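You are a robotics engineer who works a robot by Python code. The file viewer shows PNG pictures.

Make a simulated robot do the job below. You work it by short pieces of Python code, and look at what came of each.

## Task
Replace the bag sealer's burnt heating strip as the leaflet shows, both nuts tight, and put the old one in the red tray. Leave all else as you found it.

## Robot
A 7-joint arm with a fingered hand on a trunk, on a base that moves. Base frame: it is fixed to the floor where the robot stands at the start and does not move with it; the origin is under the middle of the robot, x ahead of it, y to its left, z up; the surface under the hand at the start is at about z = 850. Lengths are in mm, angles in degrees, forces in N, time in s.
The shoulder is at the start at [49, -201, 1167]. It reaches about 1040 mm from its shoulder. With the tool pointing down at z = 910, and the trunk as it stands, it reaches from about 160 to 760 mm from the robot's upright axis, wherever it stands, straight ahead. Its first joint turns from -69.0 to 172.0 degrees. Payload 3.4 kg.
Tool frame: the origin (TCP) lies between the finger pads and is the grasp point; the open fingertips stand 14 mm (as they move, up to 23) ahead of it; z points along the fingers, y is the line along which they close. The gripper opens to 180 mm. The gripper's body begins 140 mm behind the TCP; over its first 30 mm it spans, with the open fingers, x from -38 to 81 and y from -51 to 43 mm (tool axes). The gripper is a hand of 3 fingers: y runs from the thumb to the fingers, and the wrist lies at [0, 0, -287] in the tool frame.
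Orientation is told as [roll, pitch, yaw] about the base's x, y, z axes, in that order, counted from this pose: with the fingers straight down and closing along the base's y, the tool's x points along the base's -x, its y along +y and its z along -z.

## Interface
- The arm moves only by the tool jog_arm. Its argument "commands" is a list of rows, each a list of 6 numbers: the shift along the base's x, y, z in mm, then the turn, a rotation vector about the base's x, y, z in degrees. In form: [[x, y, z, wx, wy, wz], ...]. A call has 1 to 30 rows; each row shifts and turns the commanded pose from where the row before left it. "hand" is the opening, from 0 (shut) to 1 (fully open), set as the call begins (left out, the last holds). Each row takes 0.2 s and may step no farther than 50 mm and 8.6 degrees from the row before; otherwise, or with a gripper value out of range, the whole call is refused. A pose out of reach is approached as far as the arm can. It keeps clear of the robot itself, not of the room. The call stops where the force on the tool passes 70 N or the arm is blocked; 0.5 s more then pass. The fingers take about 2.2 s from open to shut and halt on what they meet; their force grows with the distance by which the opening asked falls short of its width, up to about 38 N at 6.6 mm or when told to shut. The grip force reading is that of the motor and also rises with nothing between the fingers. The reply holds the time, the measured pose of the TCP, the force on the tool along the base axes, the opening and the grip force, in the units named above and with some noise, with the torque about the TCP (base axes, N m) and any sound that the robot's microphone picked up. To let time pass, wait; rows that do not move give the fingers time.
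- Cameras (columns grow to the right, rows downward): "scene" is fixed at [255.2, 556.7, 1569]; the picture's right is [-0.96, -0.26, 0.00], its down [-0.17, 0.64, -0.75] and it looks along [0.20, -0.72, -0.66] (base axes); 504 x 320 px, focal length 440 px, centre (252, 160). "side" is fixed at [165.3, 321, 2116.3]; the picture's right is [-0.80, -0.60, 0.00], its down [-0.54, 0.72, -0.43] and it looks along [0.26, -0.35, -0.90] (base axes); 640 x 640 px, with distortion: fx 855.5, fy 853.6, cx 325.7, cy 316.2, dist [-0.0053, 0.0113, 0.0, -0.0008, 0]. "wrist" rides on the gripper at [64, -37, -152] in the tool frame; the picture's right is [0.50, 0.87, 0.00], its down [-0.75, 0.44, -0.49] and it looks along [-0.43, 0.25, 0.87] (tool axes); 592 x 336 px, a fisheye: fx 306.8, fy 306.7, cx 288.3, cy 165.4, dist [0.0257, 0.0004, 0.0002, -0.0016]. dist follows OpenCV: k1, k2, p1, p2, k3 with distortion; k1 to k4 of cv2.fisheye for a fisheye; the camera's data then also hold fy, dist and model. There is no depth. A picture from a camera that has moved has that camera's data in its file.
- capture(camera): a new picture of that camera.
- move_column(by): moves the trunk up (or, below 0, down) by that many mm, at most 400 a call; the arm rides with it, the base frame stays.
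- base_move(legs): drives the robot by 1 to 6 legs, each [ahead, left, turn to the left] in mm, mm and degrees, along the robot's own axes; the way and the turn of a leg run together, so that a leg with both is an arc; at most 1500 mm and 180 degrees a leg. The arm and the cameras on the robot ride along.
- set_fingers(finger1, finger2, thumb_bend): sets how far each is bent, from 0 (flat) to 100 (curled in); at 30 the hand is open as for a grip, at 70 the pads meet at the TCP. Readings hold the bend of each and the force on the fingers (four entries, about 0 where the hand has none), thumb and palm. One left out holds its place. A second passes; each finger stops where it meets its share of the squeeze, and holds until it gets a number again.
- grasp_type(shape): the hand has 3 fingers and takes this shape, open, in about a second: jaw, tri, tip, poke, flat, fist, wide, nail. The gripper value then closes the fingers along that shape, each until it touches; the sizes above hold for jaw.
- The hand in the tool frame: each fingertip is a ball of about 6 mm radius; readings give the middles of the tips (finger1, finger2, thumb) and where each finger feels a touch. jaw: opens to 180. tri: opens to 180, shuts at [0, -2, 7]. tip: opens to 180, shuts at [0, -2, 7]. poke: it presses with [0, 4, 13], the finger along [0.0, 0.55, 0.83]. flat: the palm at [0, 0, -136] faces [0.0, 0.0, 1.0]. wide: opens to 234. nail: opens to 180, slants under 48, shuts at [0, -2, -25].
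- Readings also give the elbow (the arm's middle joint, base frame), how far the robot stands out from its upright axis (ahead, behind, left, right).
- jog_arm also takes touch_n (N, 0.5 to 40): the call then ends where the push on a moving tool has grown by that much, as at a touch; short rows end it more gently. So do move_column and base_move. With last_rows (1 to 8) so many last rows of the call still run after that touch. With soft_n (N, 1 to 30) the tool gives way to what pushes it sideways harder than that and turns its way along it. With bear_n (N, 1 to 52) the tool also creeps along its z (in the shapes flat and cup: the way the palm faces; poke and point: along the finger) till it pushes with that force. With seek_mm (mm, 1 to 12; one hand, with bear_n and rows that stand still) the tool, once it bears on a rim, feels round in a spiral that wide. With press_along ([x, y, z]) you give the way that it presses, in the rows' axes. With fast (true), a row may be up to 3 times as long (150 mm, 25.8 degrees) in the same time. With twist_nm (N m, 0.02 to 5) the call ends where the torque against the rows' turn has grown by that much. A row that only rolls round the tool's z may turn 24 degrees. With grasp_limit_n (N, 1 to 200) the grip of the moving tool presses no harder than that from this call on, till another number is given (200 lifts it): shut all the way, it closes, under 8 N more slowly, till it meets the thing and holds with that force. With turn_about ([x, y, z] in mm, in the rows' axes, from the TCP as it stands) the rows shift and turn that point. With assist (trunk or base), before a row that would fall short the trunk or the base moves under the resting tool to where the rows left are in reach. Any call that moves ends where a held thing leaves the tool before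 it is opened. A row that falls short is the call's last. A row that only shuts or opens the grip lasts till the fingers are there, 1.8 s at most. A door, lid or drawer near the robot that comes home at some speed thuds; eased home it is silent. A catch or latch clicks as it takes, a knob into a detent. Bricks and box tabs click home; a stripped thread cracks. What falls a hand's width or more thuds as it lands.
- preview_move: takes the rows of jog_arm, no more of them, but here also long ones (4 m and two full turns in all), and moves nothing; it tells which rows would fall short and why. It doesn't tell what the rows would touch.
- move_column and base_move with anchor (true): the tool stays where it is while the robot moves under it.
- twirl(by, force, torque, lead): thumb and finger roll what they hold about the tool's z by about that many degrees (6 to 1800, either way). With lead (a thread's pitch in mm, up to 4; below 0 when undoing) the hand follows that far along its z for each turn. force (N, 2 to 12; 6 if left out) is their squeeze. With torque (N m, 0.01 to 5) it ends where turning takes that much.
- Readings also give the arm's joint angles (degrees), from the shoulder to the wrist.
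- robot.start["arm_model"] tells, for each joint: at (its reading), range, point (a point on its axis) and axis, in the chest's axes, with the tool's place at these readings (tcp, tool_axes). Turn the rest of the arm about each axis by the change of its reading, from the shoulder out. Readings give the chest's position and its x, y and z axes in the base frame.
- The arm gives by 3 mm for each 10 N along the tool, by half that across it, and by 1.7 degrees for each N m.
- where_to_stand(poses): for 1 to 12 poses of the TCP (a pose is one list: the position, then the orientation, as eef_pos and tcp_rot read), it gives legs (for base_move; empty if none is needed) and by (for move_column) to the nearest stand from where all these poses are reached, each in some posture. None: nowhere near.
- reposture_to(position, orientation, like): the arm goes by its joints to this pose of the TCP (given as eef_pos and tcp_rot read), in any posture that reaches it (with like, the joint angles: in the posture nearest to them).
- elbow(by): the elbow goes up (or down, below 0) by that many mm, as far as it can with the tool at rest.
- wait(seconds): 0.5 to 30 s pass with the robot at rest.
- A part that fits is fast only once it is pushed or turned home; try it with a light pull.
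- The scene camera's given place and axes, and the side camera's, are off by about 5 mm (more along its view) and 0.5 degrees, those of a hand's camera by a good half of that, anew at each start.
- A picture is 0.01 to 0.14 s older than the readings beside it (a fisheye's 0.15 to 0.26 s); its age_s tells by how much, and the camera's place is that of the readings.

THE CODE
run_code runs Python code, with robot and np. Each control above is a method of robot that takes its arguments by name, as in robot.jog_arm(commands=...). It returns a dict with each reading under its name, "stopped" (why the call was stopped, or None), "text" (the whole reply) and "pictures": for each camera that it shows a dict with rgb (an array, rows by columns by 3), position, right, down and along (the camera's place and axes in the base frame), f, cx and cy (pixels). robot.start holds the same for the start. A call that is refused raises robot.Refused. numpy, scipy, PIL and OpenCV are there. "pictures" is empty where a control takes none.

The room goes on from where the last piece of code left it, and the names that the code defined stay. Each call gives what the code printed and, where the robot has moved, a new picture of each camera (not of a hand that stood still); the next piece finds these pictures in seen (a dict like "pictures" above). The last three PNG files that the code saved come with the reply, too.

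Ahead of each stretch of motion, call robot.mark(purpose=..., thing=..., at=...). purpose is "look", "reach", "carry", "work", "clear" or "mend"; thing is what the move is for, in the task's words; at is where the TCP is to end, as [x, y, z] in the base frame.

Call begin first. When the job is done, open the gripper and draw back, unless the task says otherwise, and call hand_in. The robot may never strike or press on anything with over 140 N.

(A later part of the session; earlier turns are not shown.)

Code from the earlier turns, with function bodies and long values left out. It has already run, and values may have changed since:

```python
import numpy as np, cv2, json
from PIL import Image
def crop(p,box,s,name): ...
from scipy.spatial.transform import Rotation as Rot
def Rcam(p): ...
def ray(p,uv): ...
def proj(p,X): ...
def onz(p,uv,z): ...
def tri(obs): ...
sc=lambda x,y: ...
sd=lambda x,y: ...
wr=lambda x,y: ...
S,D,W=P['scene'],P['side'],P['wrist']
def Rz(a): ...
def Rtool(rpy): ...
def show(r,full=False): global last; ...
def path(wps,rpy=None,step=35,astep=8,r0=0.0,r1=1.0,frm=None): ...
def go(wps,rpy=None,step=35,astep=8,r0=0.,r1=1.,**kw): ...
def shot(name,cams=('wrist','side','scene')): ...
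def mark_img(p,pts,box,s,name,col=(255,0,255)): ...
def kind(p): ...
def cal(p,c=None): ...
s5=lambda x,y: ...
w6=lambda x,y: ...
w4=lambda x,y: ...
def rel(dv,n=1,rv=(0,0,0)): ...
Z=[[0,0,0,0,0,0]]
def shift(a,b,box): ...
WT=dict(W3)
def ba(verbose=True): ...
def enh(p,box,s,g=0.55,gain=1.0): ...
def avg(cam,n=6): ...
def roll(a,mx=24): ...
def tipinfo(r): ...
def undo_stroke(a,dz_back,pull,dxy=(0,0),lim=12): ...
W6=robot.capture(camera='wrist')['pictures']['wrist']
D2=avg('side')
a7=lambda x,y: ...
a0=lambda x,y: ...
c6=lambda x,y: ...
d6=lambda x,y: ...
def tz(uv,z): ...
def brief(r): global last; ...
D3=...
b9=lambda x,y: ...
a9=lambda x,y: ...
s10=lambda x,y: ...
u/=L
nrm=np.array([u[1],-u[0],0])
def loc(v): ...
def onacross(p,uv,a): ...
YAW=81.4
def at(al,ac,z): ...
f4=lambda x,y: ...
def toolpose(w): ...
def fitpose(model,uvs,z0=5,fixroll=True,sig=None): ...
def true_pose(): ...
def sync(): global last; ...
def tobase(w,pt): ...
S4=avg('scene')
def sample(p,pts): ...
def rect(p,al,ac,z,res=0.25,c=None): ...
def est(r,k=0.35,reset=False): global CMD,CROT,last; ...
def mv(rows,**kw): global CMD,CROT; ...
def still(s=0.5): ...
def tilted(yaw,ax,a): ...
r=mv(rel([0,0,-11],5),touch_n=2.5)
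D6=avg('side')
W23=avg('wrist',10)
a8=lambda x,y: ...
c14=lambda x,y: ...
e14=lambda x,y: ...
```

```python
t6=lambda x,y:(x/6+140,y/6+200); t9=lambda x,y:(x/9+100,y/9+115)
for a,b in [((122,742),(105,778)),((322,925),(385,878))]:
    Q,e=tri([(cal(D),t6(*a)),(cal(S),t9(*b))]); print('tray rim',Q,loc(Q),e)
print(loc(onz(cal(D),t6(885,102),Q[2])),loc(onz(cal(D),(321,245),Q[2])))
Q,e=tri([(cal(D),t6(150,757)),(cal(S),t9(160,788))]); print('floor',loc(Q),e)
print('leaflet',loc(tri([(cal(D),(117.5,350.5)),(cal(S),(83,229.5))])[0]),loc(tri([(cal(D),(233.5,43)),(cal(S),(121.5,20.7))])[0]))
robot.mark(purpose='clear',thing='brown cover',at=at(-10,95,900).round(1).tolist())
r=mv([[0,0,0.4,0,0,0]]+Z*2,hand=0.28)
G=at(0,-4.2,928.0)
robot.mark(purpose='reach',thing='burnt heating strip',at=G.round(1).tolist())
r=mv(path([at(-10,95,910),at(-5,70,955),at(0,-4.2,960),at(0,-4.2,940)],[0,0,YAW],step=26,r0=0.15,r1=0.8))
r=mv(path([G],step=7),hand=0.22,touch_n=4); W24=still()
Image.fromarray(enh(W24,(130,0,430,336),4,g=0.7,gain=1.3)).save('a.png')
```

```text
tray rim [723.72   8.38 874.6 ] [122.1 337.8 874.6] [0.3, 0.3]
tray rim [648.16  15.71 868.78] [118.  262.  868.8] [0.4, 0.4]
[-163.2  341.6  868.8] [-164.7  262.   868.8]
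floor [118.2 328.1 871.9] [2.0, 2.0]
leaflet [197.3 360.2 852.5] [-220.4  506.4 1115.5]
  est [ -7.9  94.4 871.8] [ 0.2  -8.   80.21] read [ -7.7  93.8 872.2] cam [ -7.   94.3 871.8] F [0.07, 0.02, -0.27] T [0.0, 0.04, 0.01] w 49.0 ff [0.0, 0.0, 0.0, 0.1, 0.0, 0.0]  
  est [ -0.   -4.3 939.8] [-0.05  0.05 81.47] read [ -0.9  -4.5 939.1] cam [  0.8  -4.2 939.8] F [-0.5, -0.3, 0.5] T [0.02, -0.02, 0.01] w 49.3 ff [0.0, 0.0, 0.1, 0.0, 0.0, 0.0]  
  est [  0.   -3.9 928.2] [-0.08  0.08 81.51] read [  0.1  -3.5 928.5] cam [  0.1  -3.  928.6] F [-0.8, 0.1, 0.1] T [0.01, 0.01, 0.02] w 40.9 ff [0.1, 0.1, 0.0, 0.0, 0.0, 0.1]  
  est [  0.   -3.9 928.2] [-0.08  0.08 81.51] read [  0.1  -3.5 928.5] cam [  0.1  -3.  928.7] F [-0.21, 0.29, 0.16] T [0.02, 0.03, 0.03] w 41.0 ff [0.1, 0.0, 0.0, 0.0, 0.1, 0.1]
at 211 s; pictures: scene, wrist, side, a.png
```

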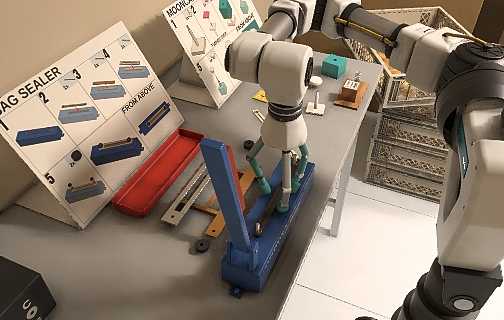

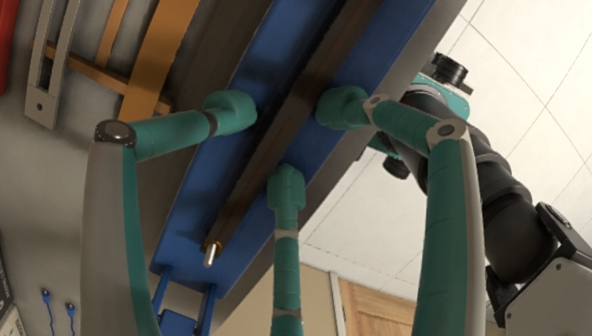

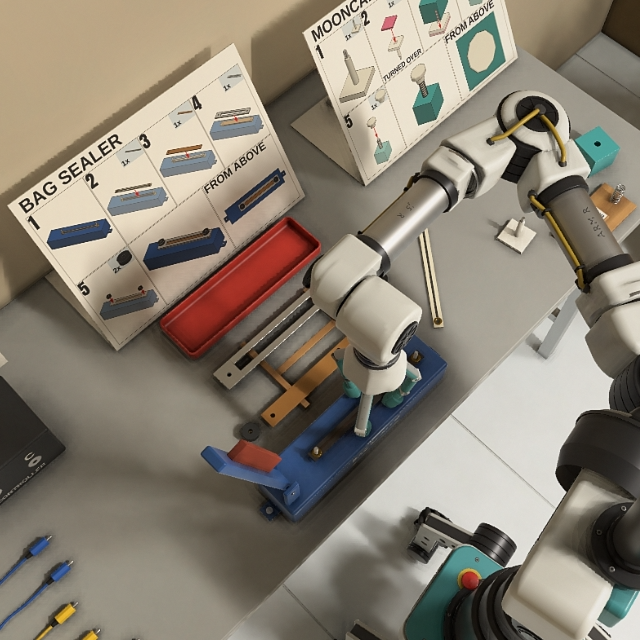

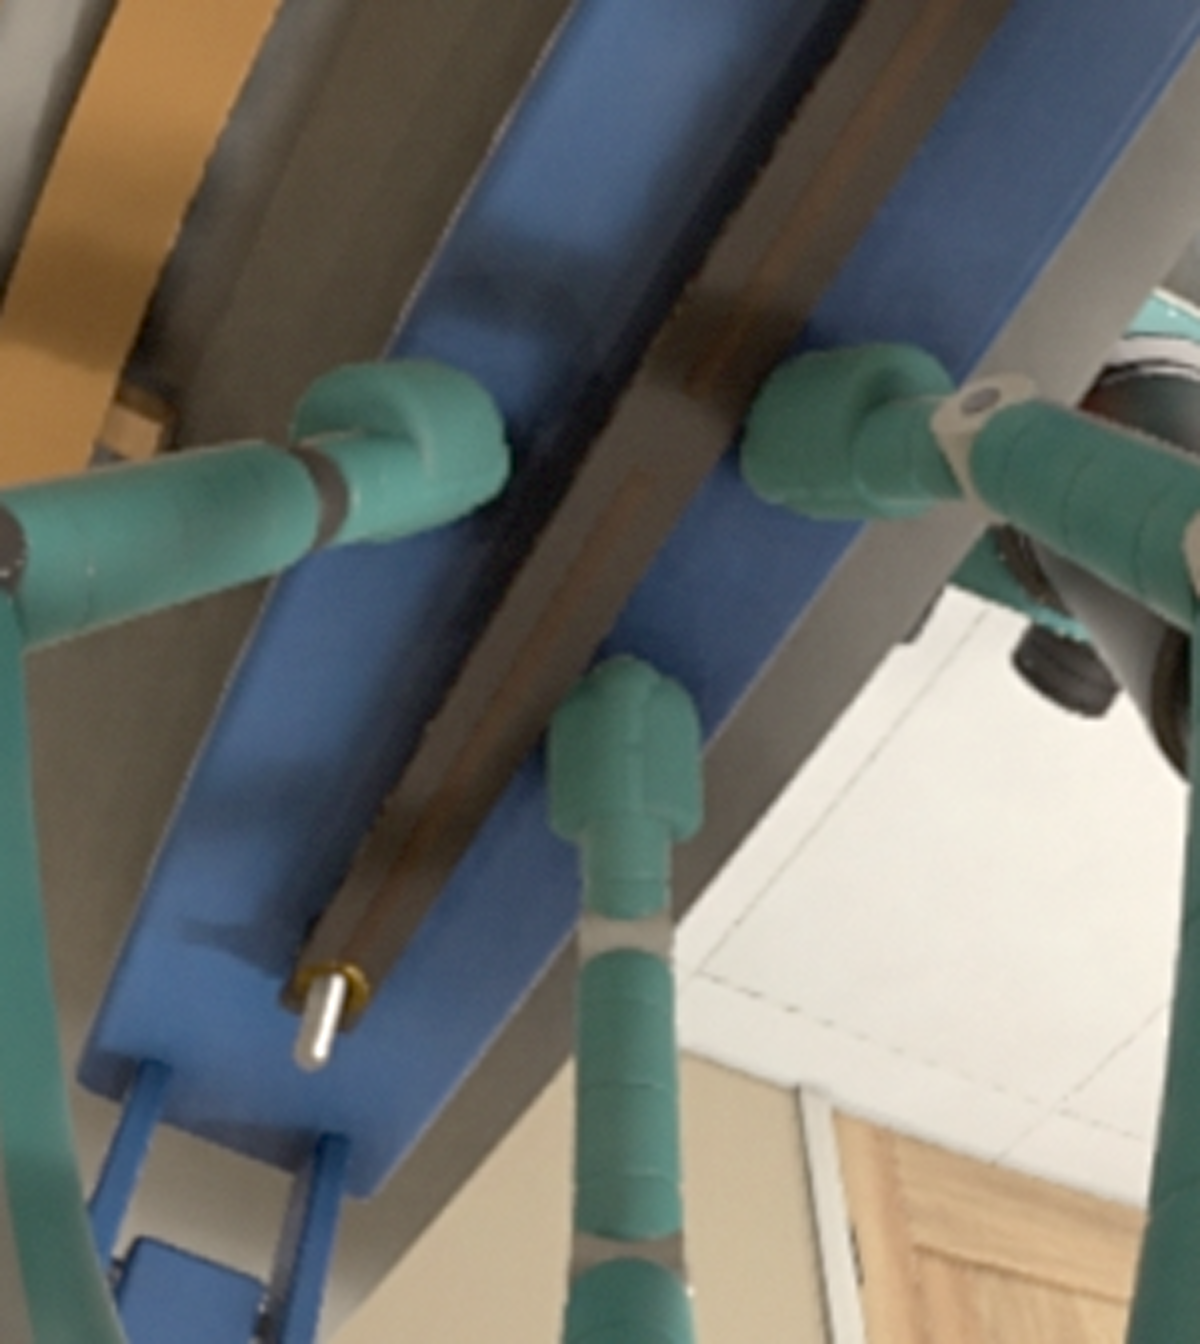

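```python
def rect_tool(p,xs,ys,z,res=0.25):
    A,C=np.meshgrid(np.arange(xs[0],xs[1],res),np.arange(ys[0],ys[1],res))
    q=proj(cal(WT),np.c_[A.ravel(),C.ravel(),np.zeros(A.size)+(z(A.ravel()) if callable(z) else z)])-0.5
    return cv2.remap(p['rgb'].astype(np.float32),q[:,0].reshape(A.shape).astype(np.float32),q[:,1].reshape(A.shape).astype(np.float32),cv2.INTER_LINEAR)
def edge_y(p,x,y0,z,half=4,win=3,vec=(1,0,-1)):
    im=rect_tool(p,(x-half,x+half),(y0-win,y0+win),z,0.1).mean(1)@np.array(vec,float)
    g=np.abs(np.gradient(cv2.GaussianBlur(im[:,None],(1,0),0,sigmaY=2)[:,0])); g[:3]=0; g[-3:]=0
    k=g.argmax(); m=(g>0.5*g[k])&(abs(np.arange(len(g))-k)<15); return y0-win+0.1*(np.arange(len(g))*m*g).sum()/(m*g).sum()
W24=avg('wrist')
for x in (72,55,40,-45,-65,-85): print(x,round(edge_y(W24,x,-12,5.9,win=2,vec=(1,1,0)),2),round(edge_y(W24,x,4.5,5.9),2))
print('stud A tip',tz(f4(311,1052),-13),'eyelet',tz(f4(333,985),5.9))
```

```text
72 -10.75 5.35
55 -10.75 5.31
40 -10.96 5.31
-45 -10.97 4.93
-65 -11.23 5.01
-85 -10.97 5.05
stud A tip [-102.65   -4.27  -13.  ] eyelet [-104.1    -3.15    5.9 ]
at 211 s; pictures: none, as the robot has not moved
```

```python
r=mv(Z*3,hand=0,grasp_limit_n=4); print(r['fingertips'],r.get('touch'),r['gripper_force'])
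robot.mark(purpose='carry',thing='burnt heating strip',at=at(-22,297,864).round(1).tolist())
if min(r['finger forces'][0],r['finger forces'][1])>0.8:
    r=mv(rel([0,0,13],4)+Z*2,touch_n=3); print(r['fingertips'],r.get('touch'))
W25=true_pose()[2]
Image.fromarray(enh(W25,(130,0,430,336),4,g=0.7,gain=1.3)).save('a.png')
D7=avg('side');crop(D7,(290,300,470,480),6,'b.png');crop(avg('scene'),(230,140,330,250),10,'c.png')
```

```text
est [ -0.   -3.6 928.3] [-0.09  0.11 81.54] read [ -0.1  -2.7 928.1] cam [ -0.2  -3.5 928.8] F [-0.61, 0.04, 0.26] T [-0.04, 0.03, -0.04] w 19.4 ff [2.7, 0.1, 0.1, 0.1, 0.5, 0.0]  
[[8.2, 7.3, 9.2], [-17.0, 8.7, 7.2], [0.1, -19.5, 6.4]] [[8.7, 3.2, 8.5], None, [-0.3, -13.1, 7.2]] 0.0
at 213 s; pictures: scene, wrist, side, a.png, b.png, c.png
```

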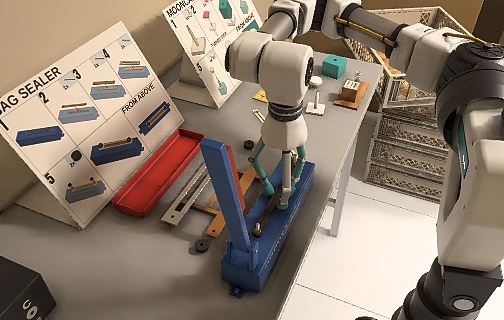

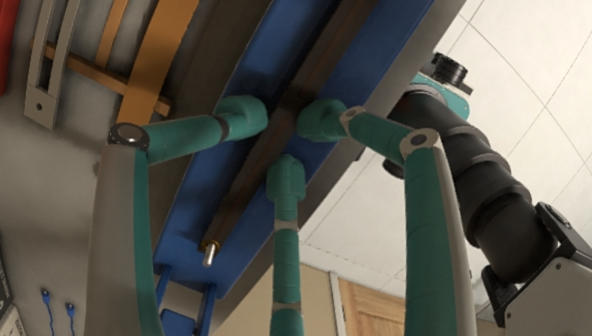

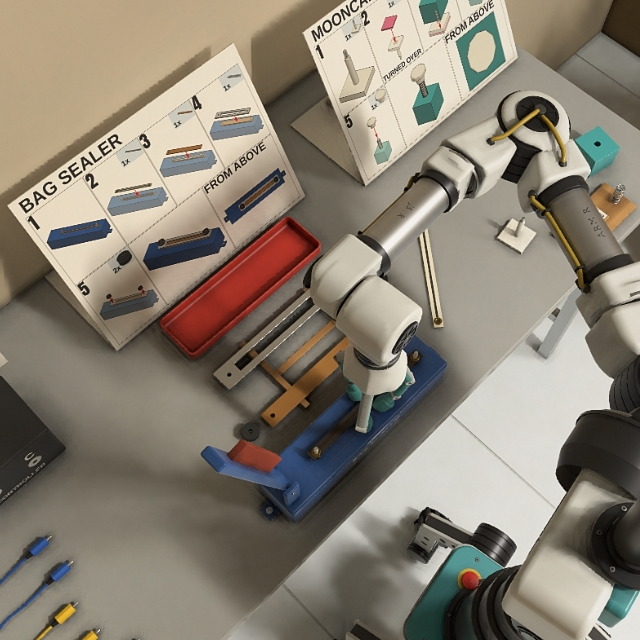

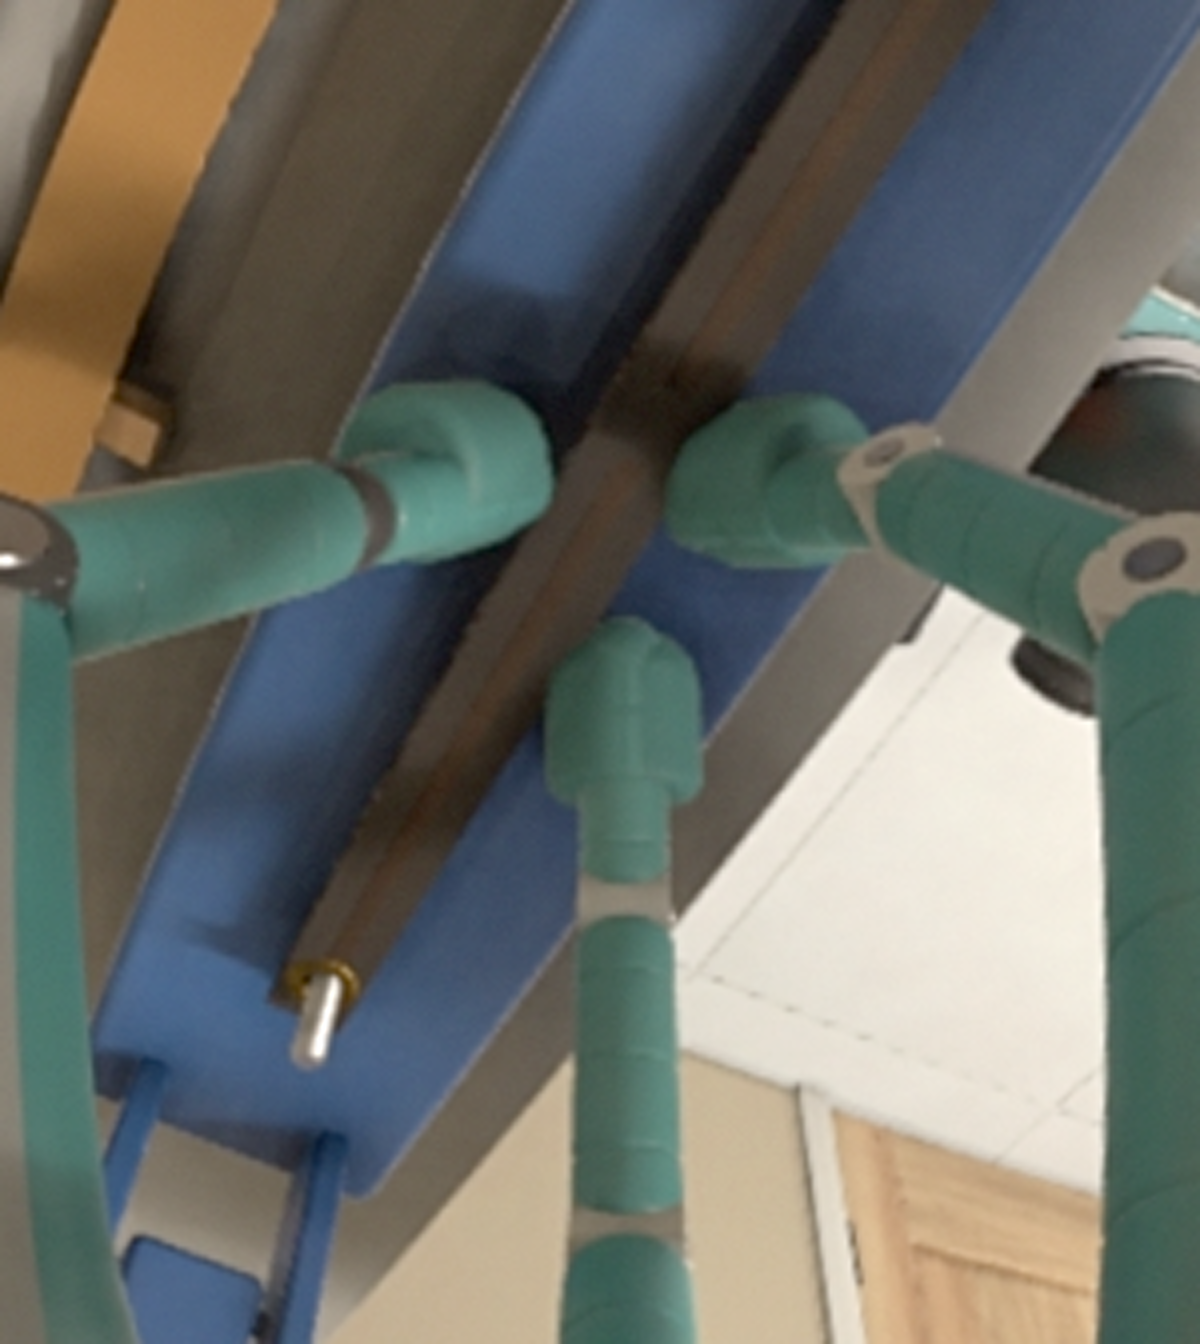

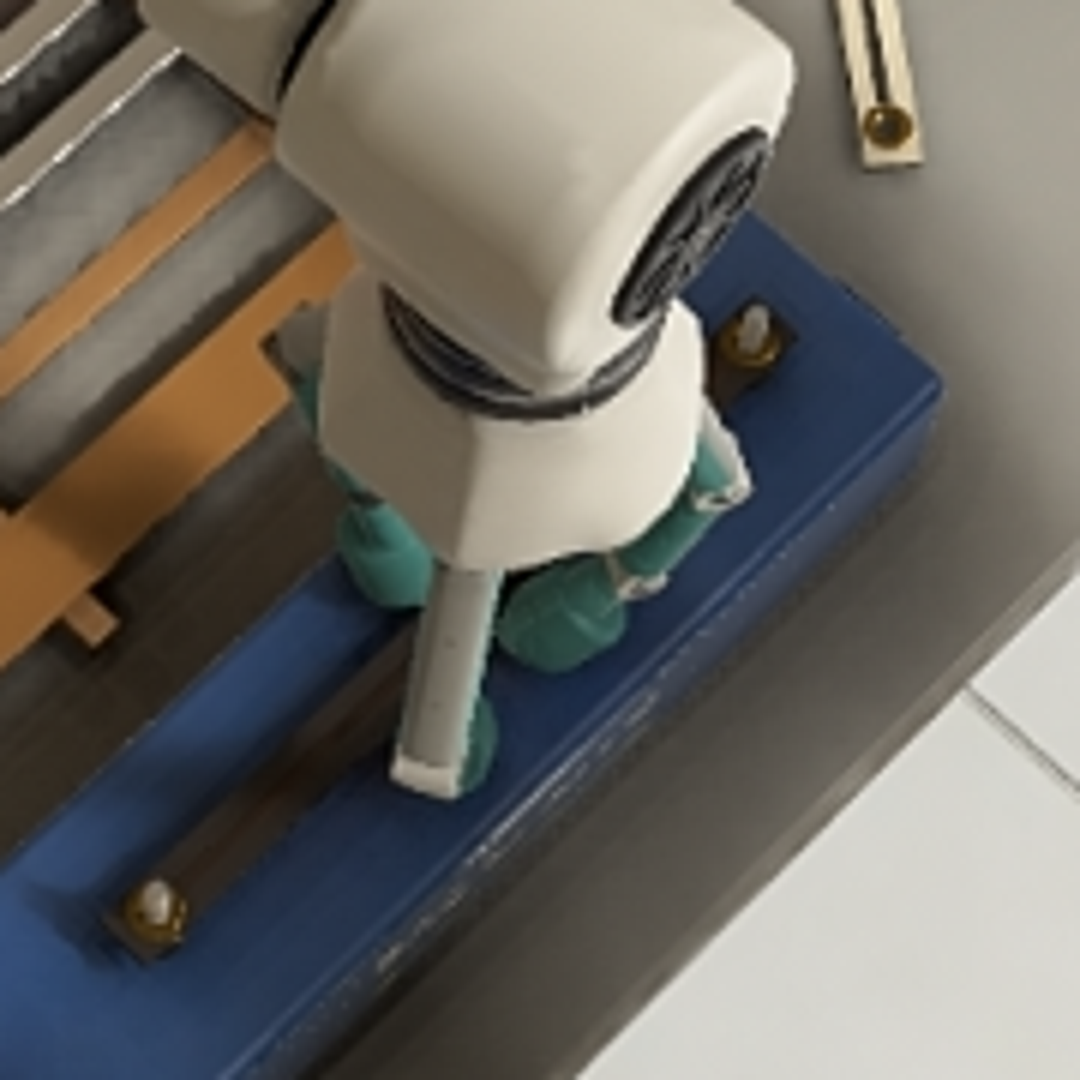

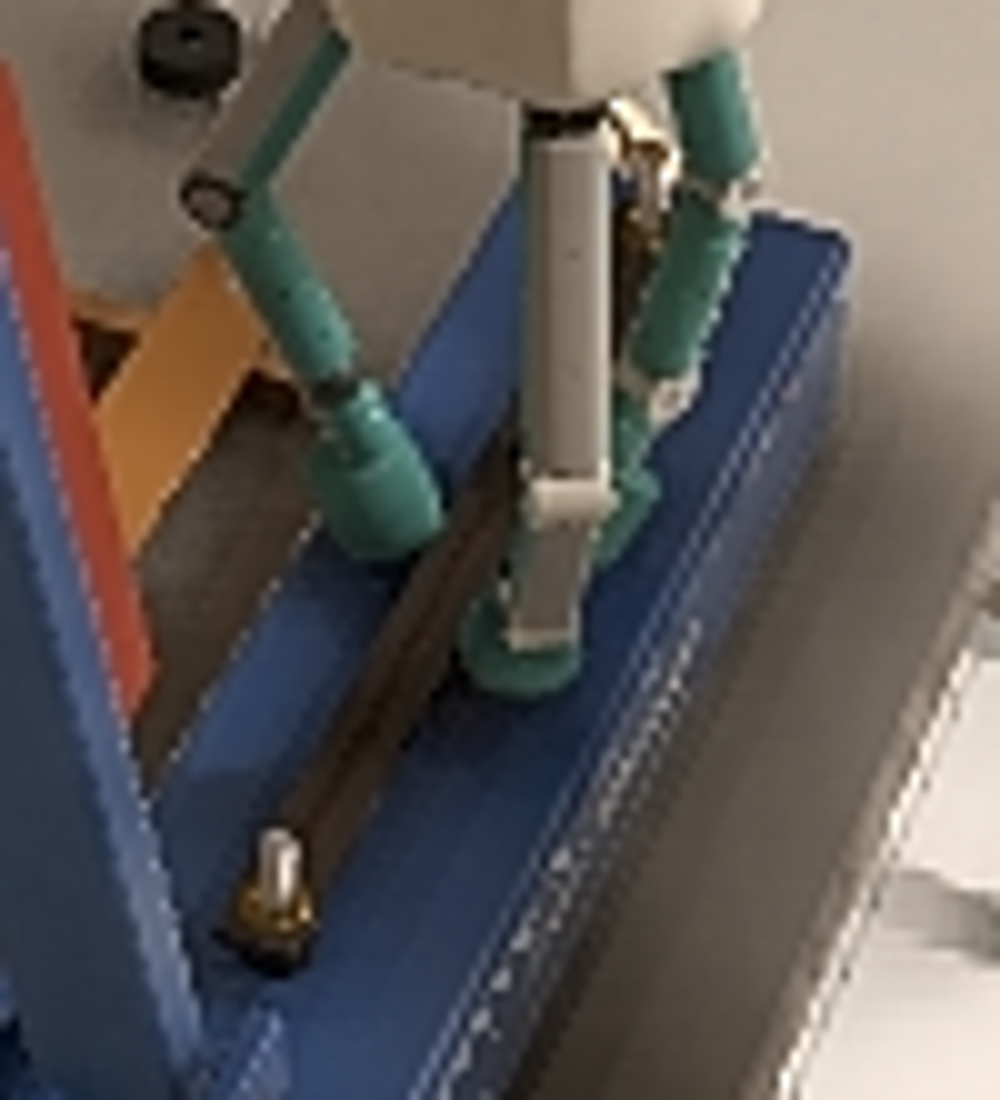

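```python
r=robot.wait(seconds=1.0); W25=est(r,k=0); print(r['fingertips'],r.get('touch'),r['gripper_force'],r['bend'])
Image.fromarray(enh(W25,(130,0,430,336),4,g=0.7,gain=1.3)).save('a.png')
```

```text
est [ -0.   -3.6 928.3] [-0.09  0.11 81.54] read [ -0.1  -2.6 927.9] cam [ -0.1  -3.4 928.6] F [-2.45, -0.44, 0.17] T [0.0, 0.0, 0.0] w 17.7 ff [4.7, 1.3, 0.0, 0.1, 3.5, 0.1]  
[[5.2, 6.9, 8.5], [-12.6, 7.7, 5.3], [0.6, -18.6, 7.3]] [[4.5, 2.3, 7.7], [-12.4, 3.2, 6.1], [0.1, -13.0, 6.9]] 4.3 [69.0, 67.0, 65.0]
at 214 s; pictures: scene, wrist, side, a.png
```

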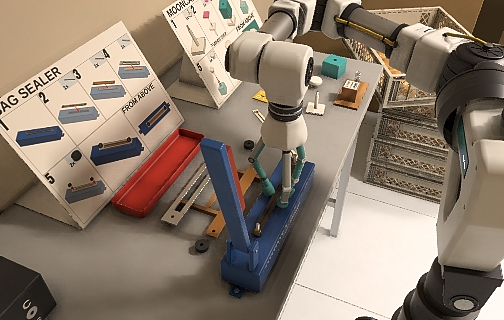

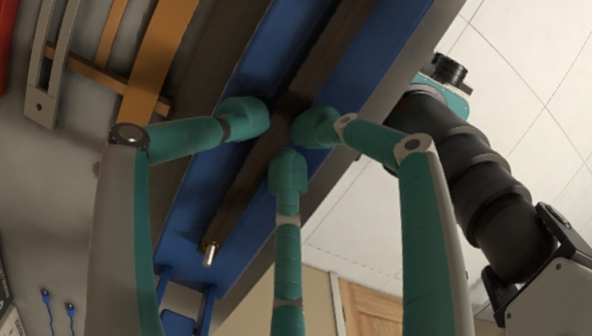

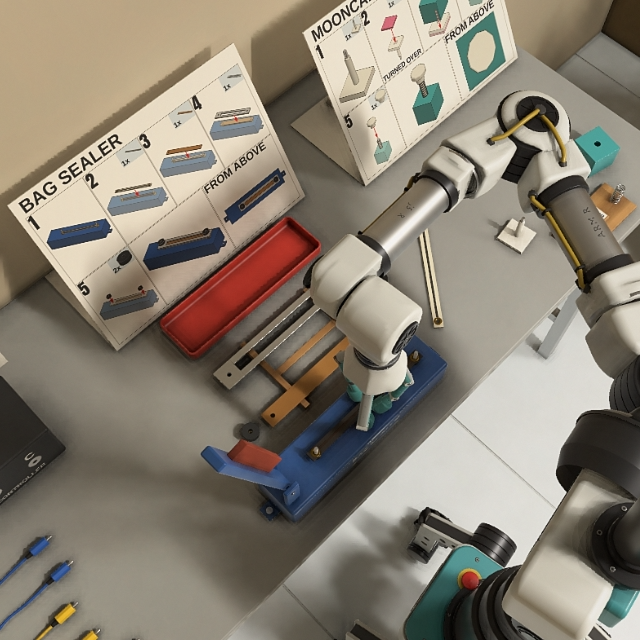

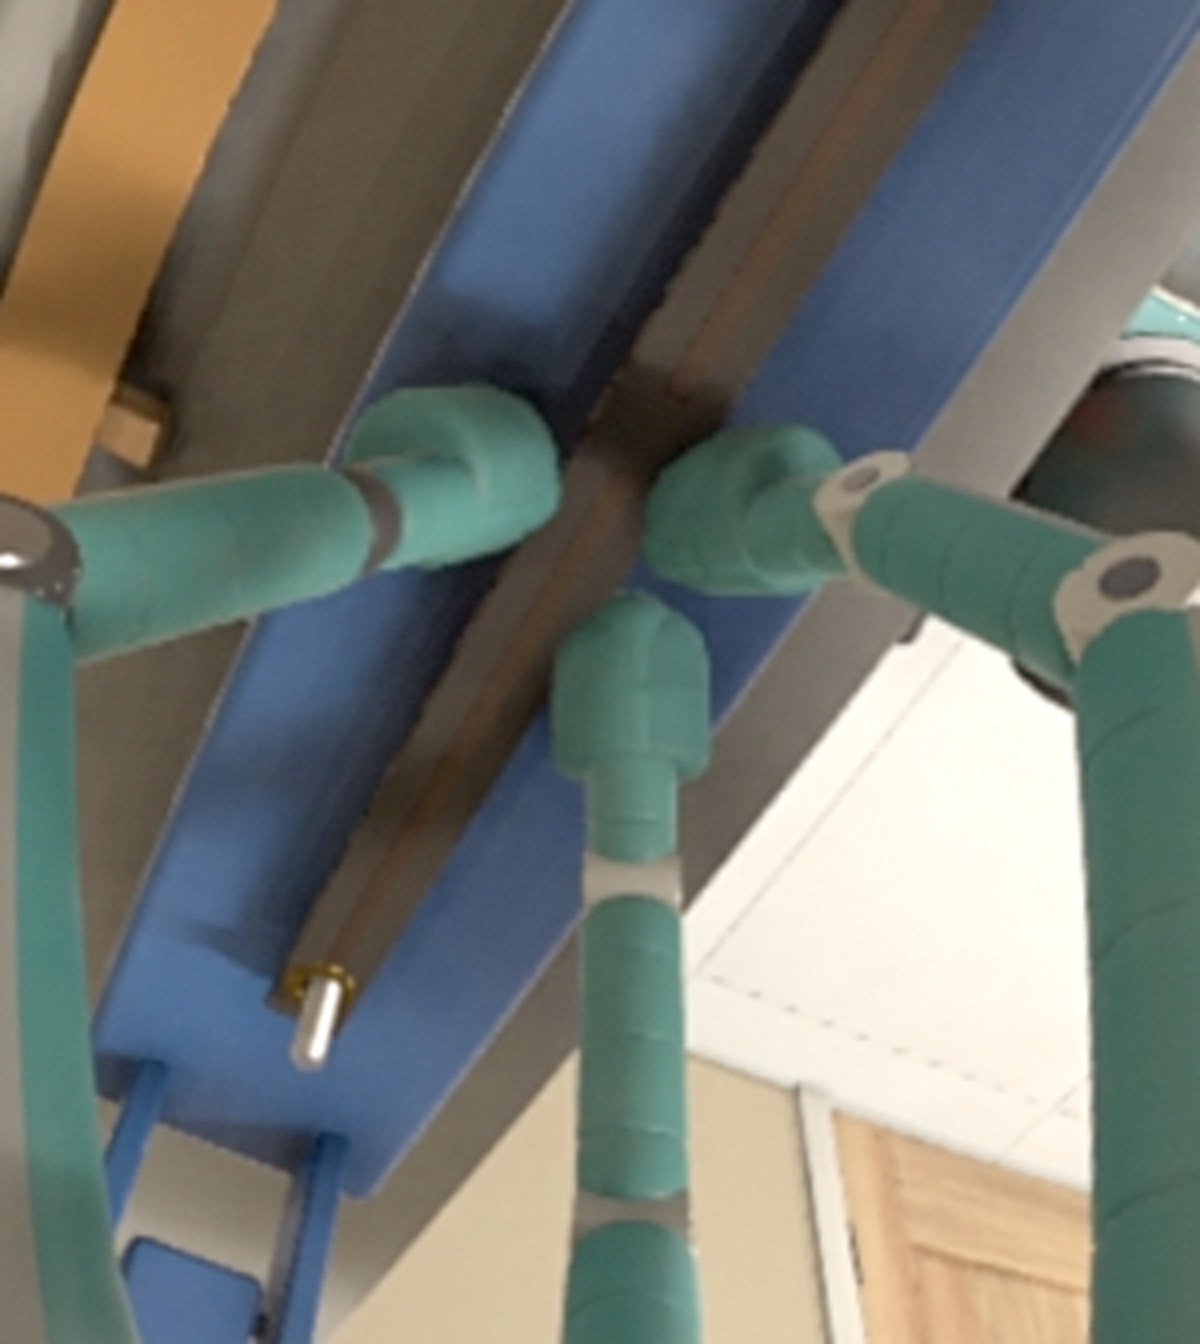

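```python
r=mv(rel(-1.7*nrm+[0,0,0.5],2)+Z*3); print(r['fingertips'],r.get('touch'))
if abs(r['mean force'][0])<0.9:
    r=mv(rel([0,0,13],4)+Z*2,touch_n=3); print(r['fingertips'],r.get('touch'))
W25=true_pose()[2]
Image.fromarray(enh(W25,(130,0,430,336),4,g=0.7,gain=1.3)).save('a.png')
D7=avg('side');crop(D7,(290,300,470,480),6,'b.png');crop(avg('scene'),(230,140,330,250),10,'c.png')
```

```text
est [ -0.2  -5.3 928.6] [-0.08  0.12 81.59] read [ -0.2  -4.9 928.4] cam [ -1.   -5.8 928. ] F [-0.96, -1.22, 0.14] T [0.01, 0.03, 0.01] w 18.3 ff [4.7, 1.5, 0.1, 0.0, 4.7, 0.0]  
[[5.2, 5.4, 7.2], [-13.4, 7.0, 5.6], [0.6, -18.6, 7.3]] [[5.4, 2.4, 6.4], [-12.1, 1.5, 6.1], [-0.3, -13.3, 7.1]]
at 215 s; pictures: scene, wrist, side, a.png, b.png, c.png
```

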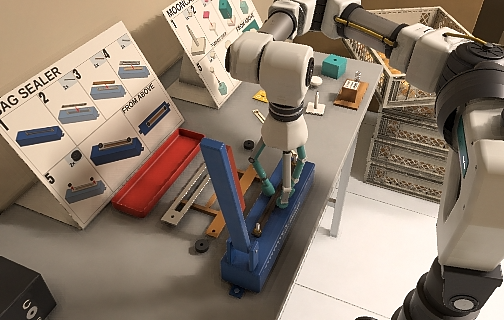

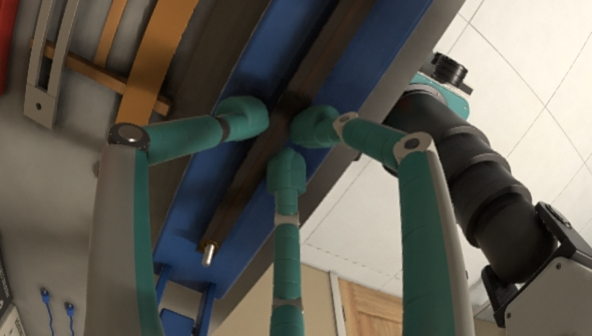

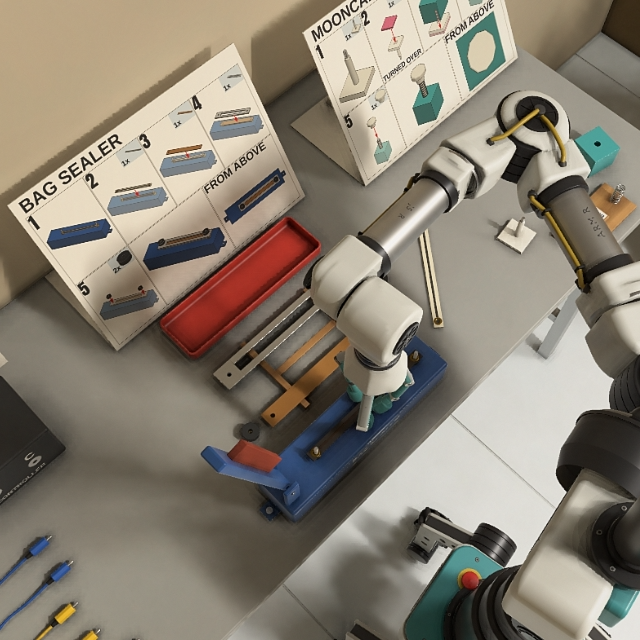

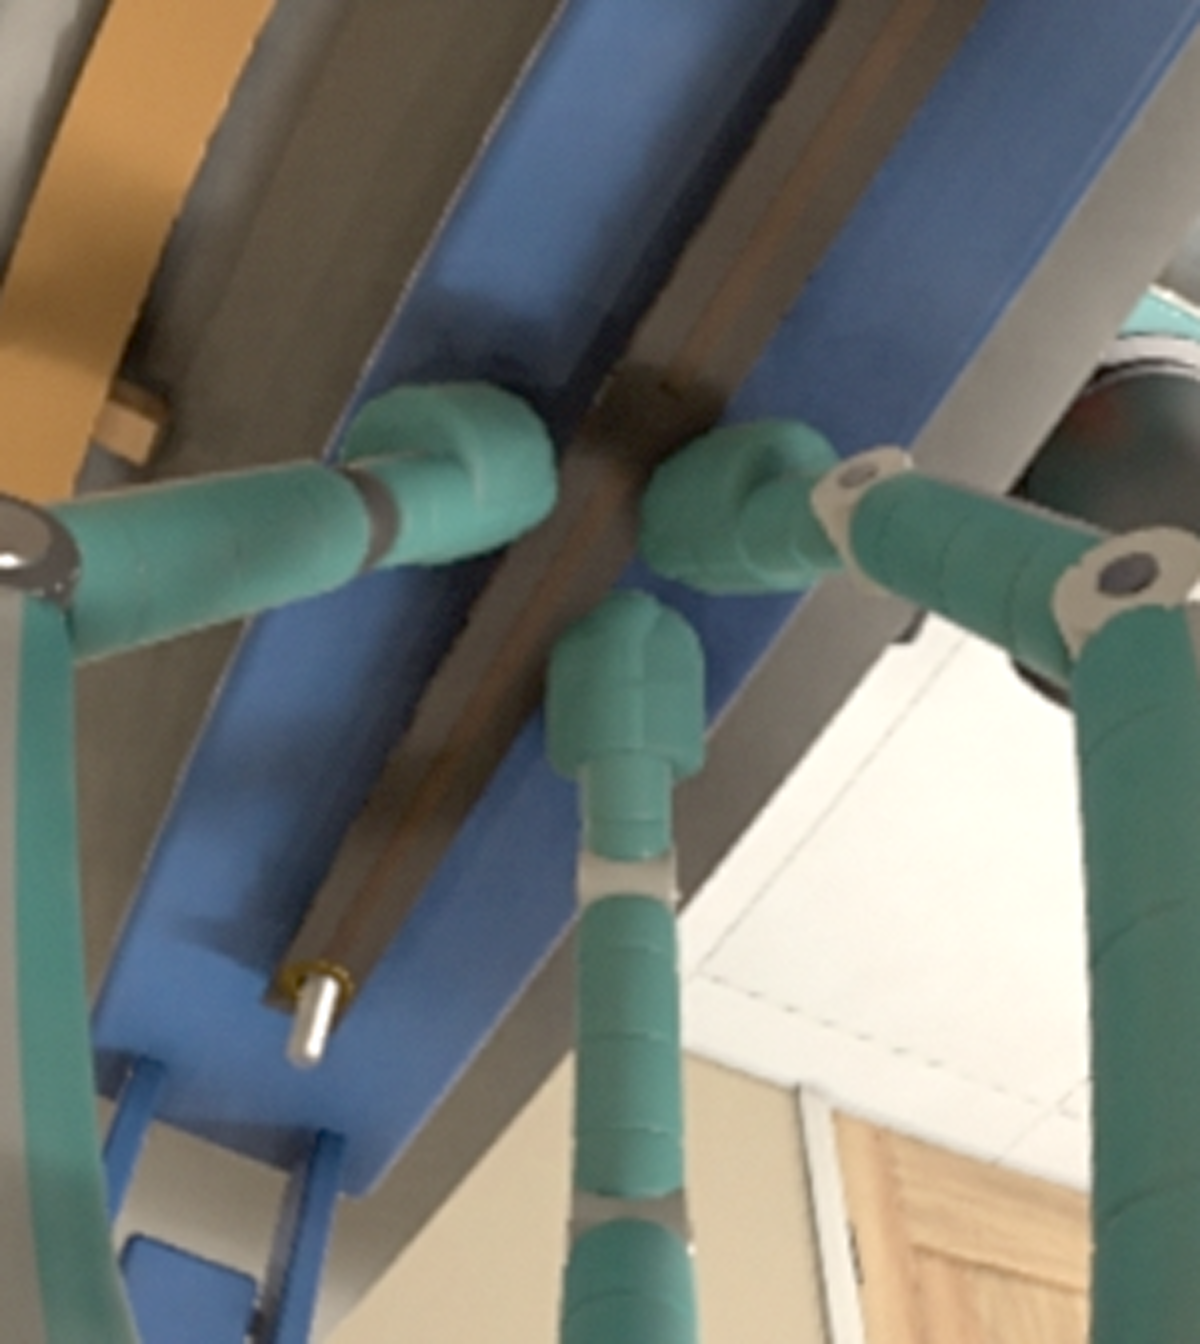

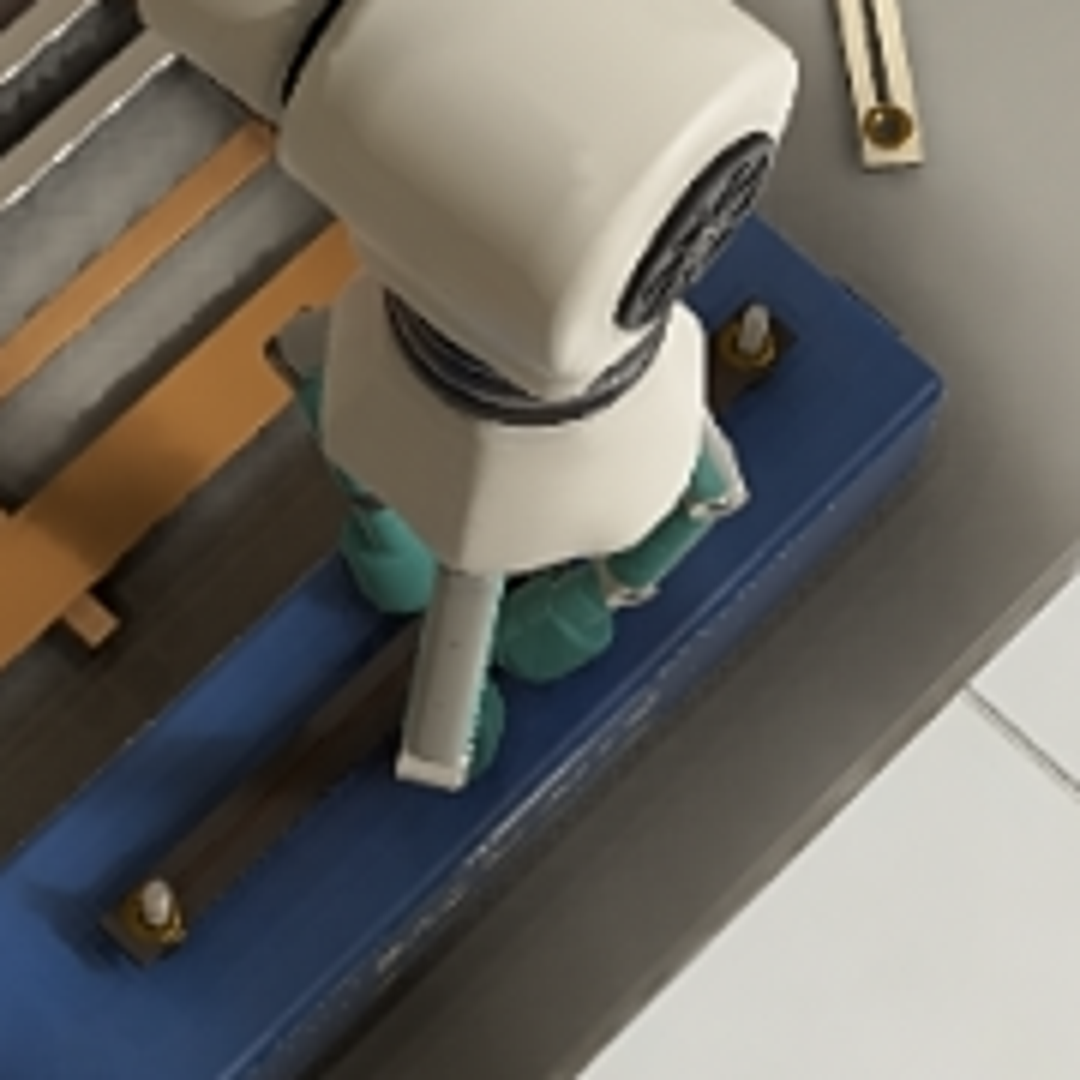

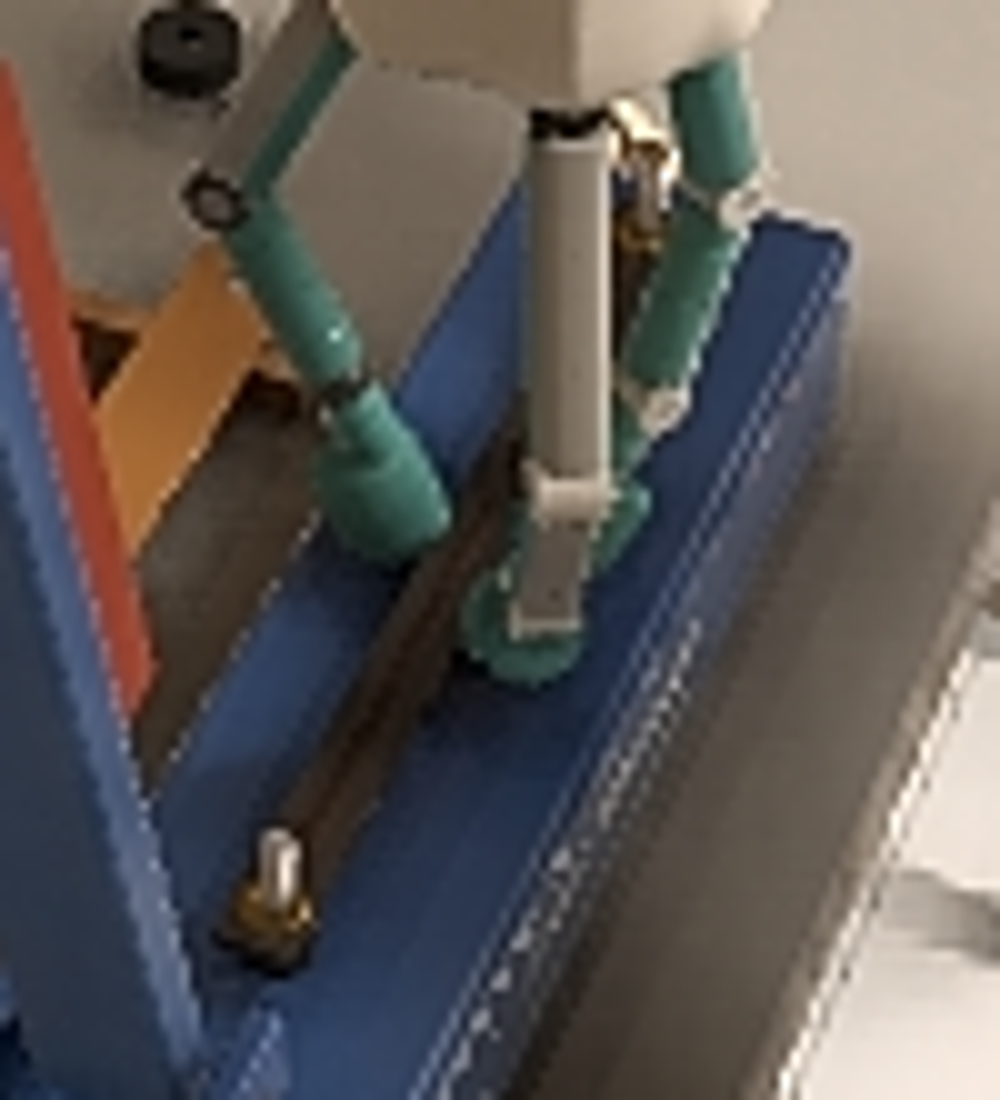

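```python
r=mv(rel(-1.3*nrm-1.6*u+[0,0,0.5],2)+Z*4); f=np.array(r['mean force']); print(f@u,f@nrm)
if np.hypot(f[0],f[1])<0.75:
    r=mv(rel([0,0,13],4)+Z*2,touch_n=3); print(r['fingertips'],r.get('touch'))
W25=true_pose()[2]
Image.fromarray(enh(W25,(130,0,430,336),4,g=0.7,gain=1.3)).save('a.png')
D7=avg('side');crop(D7,(290,300,470,480),6,'b.png');crop(avg('scene'),(230,140,330,250),10,'c.png')
```

```text
est [ -1.9  -6.7 928.6] [-0.09  0.12 81.58] read [ -2.6  -6.  927.8] cam [ -1.6  -7.5 927.3] F [-0.2, 0.15, 0.24] T [-0.02, -0.01, -0.02] w 18.6 ff [4.2, 1.3, 0.0, 0.2, 5.5, 0.0]  
0.11841544276242782 -0.22017670838528353
  est [ -1.8  -6.6 941.3] [-0.09  0.11 81.6 ] read [ -2.3  -6.1 940.9] cam [ -1.   -6.8 940.9] F [-0.15, -0.17, -0.13] T [-0.01, 0.04, -0.02] w 18.6 ff [4.3, 1.2, 0.1, 0.1, 5.4, 0.0]  
[[4.2, 6.0, 7.2], [-13.5, 5.8, 6.1], [0.2, -19.1, 6.8]] [[4.4, 1.9, 7.1], [-13.2, 1.1, 6.4], [0.2, -14.9, 6.4]]
at 218 s; pictures: scene, wrist, side, a.png, b.png, c.png
```

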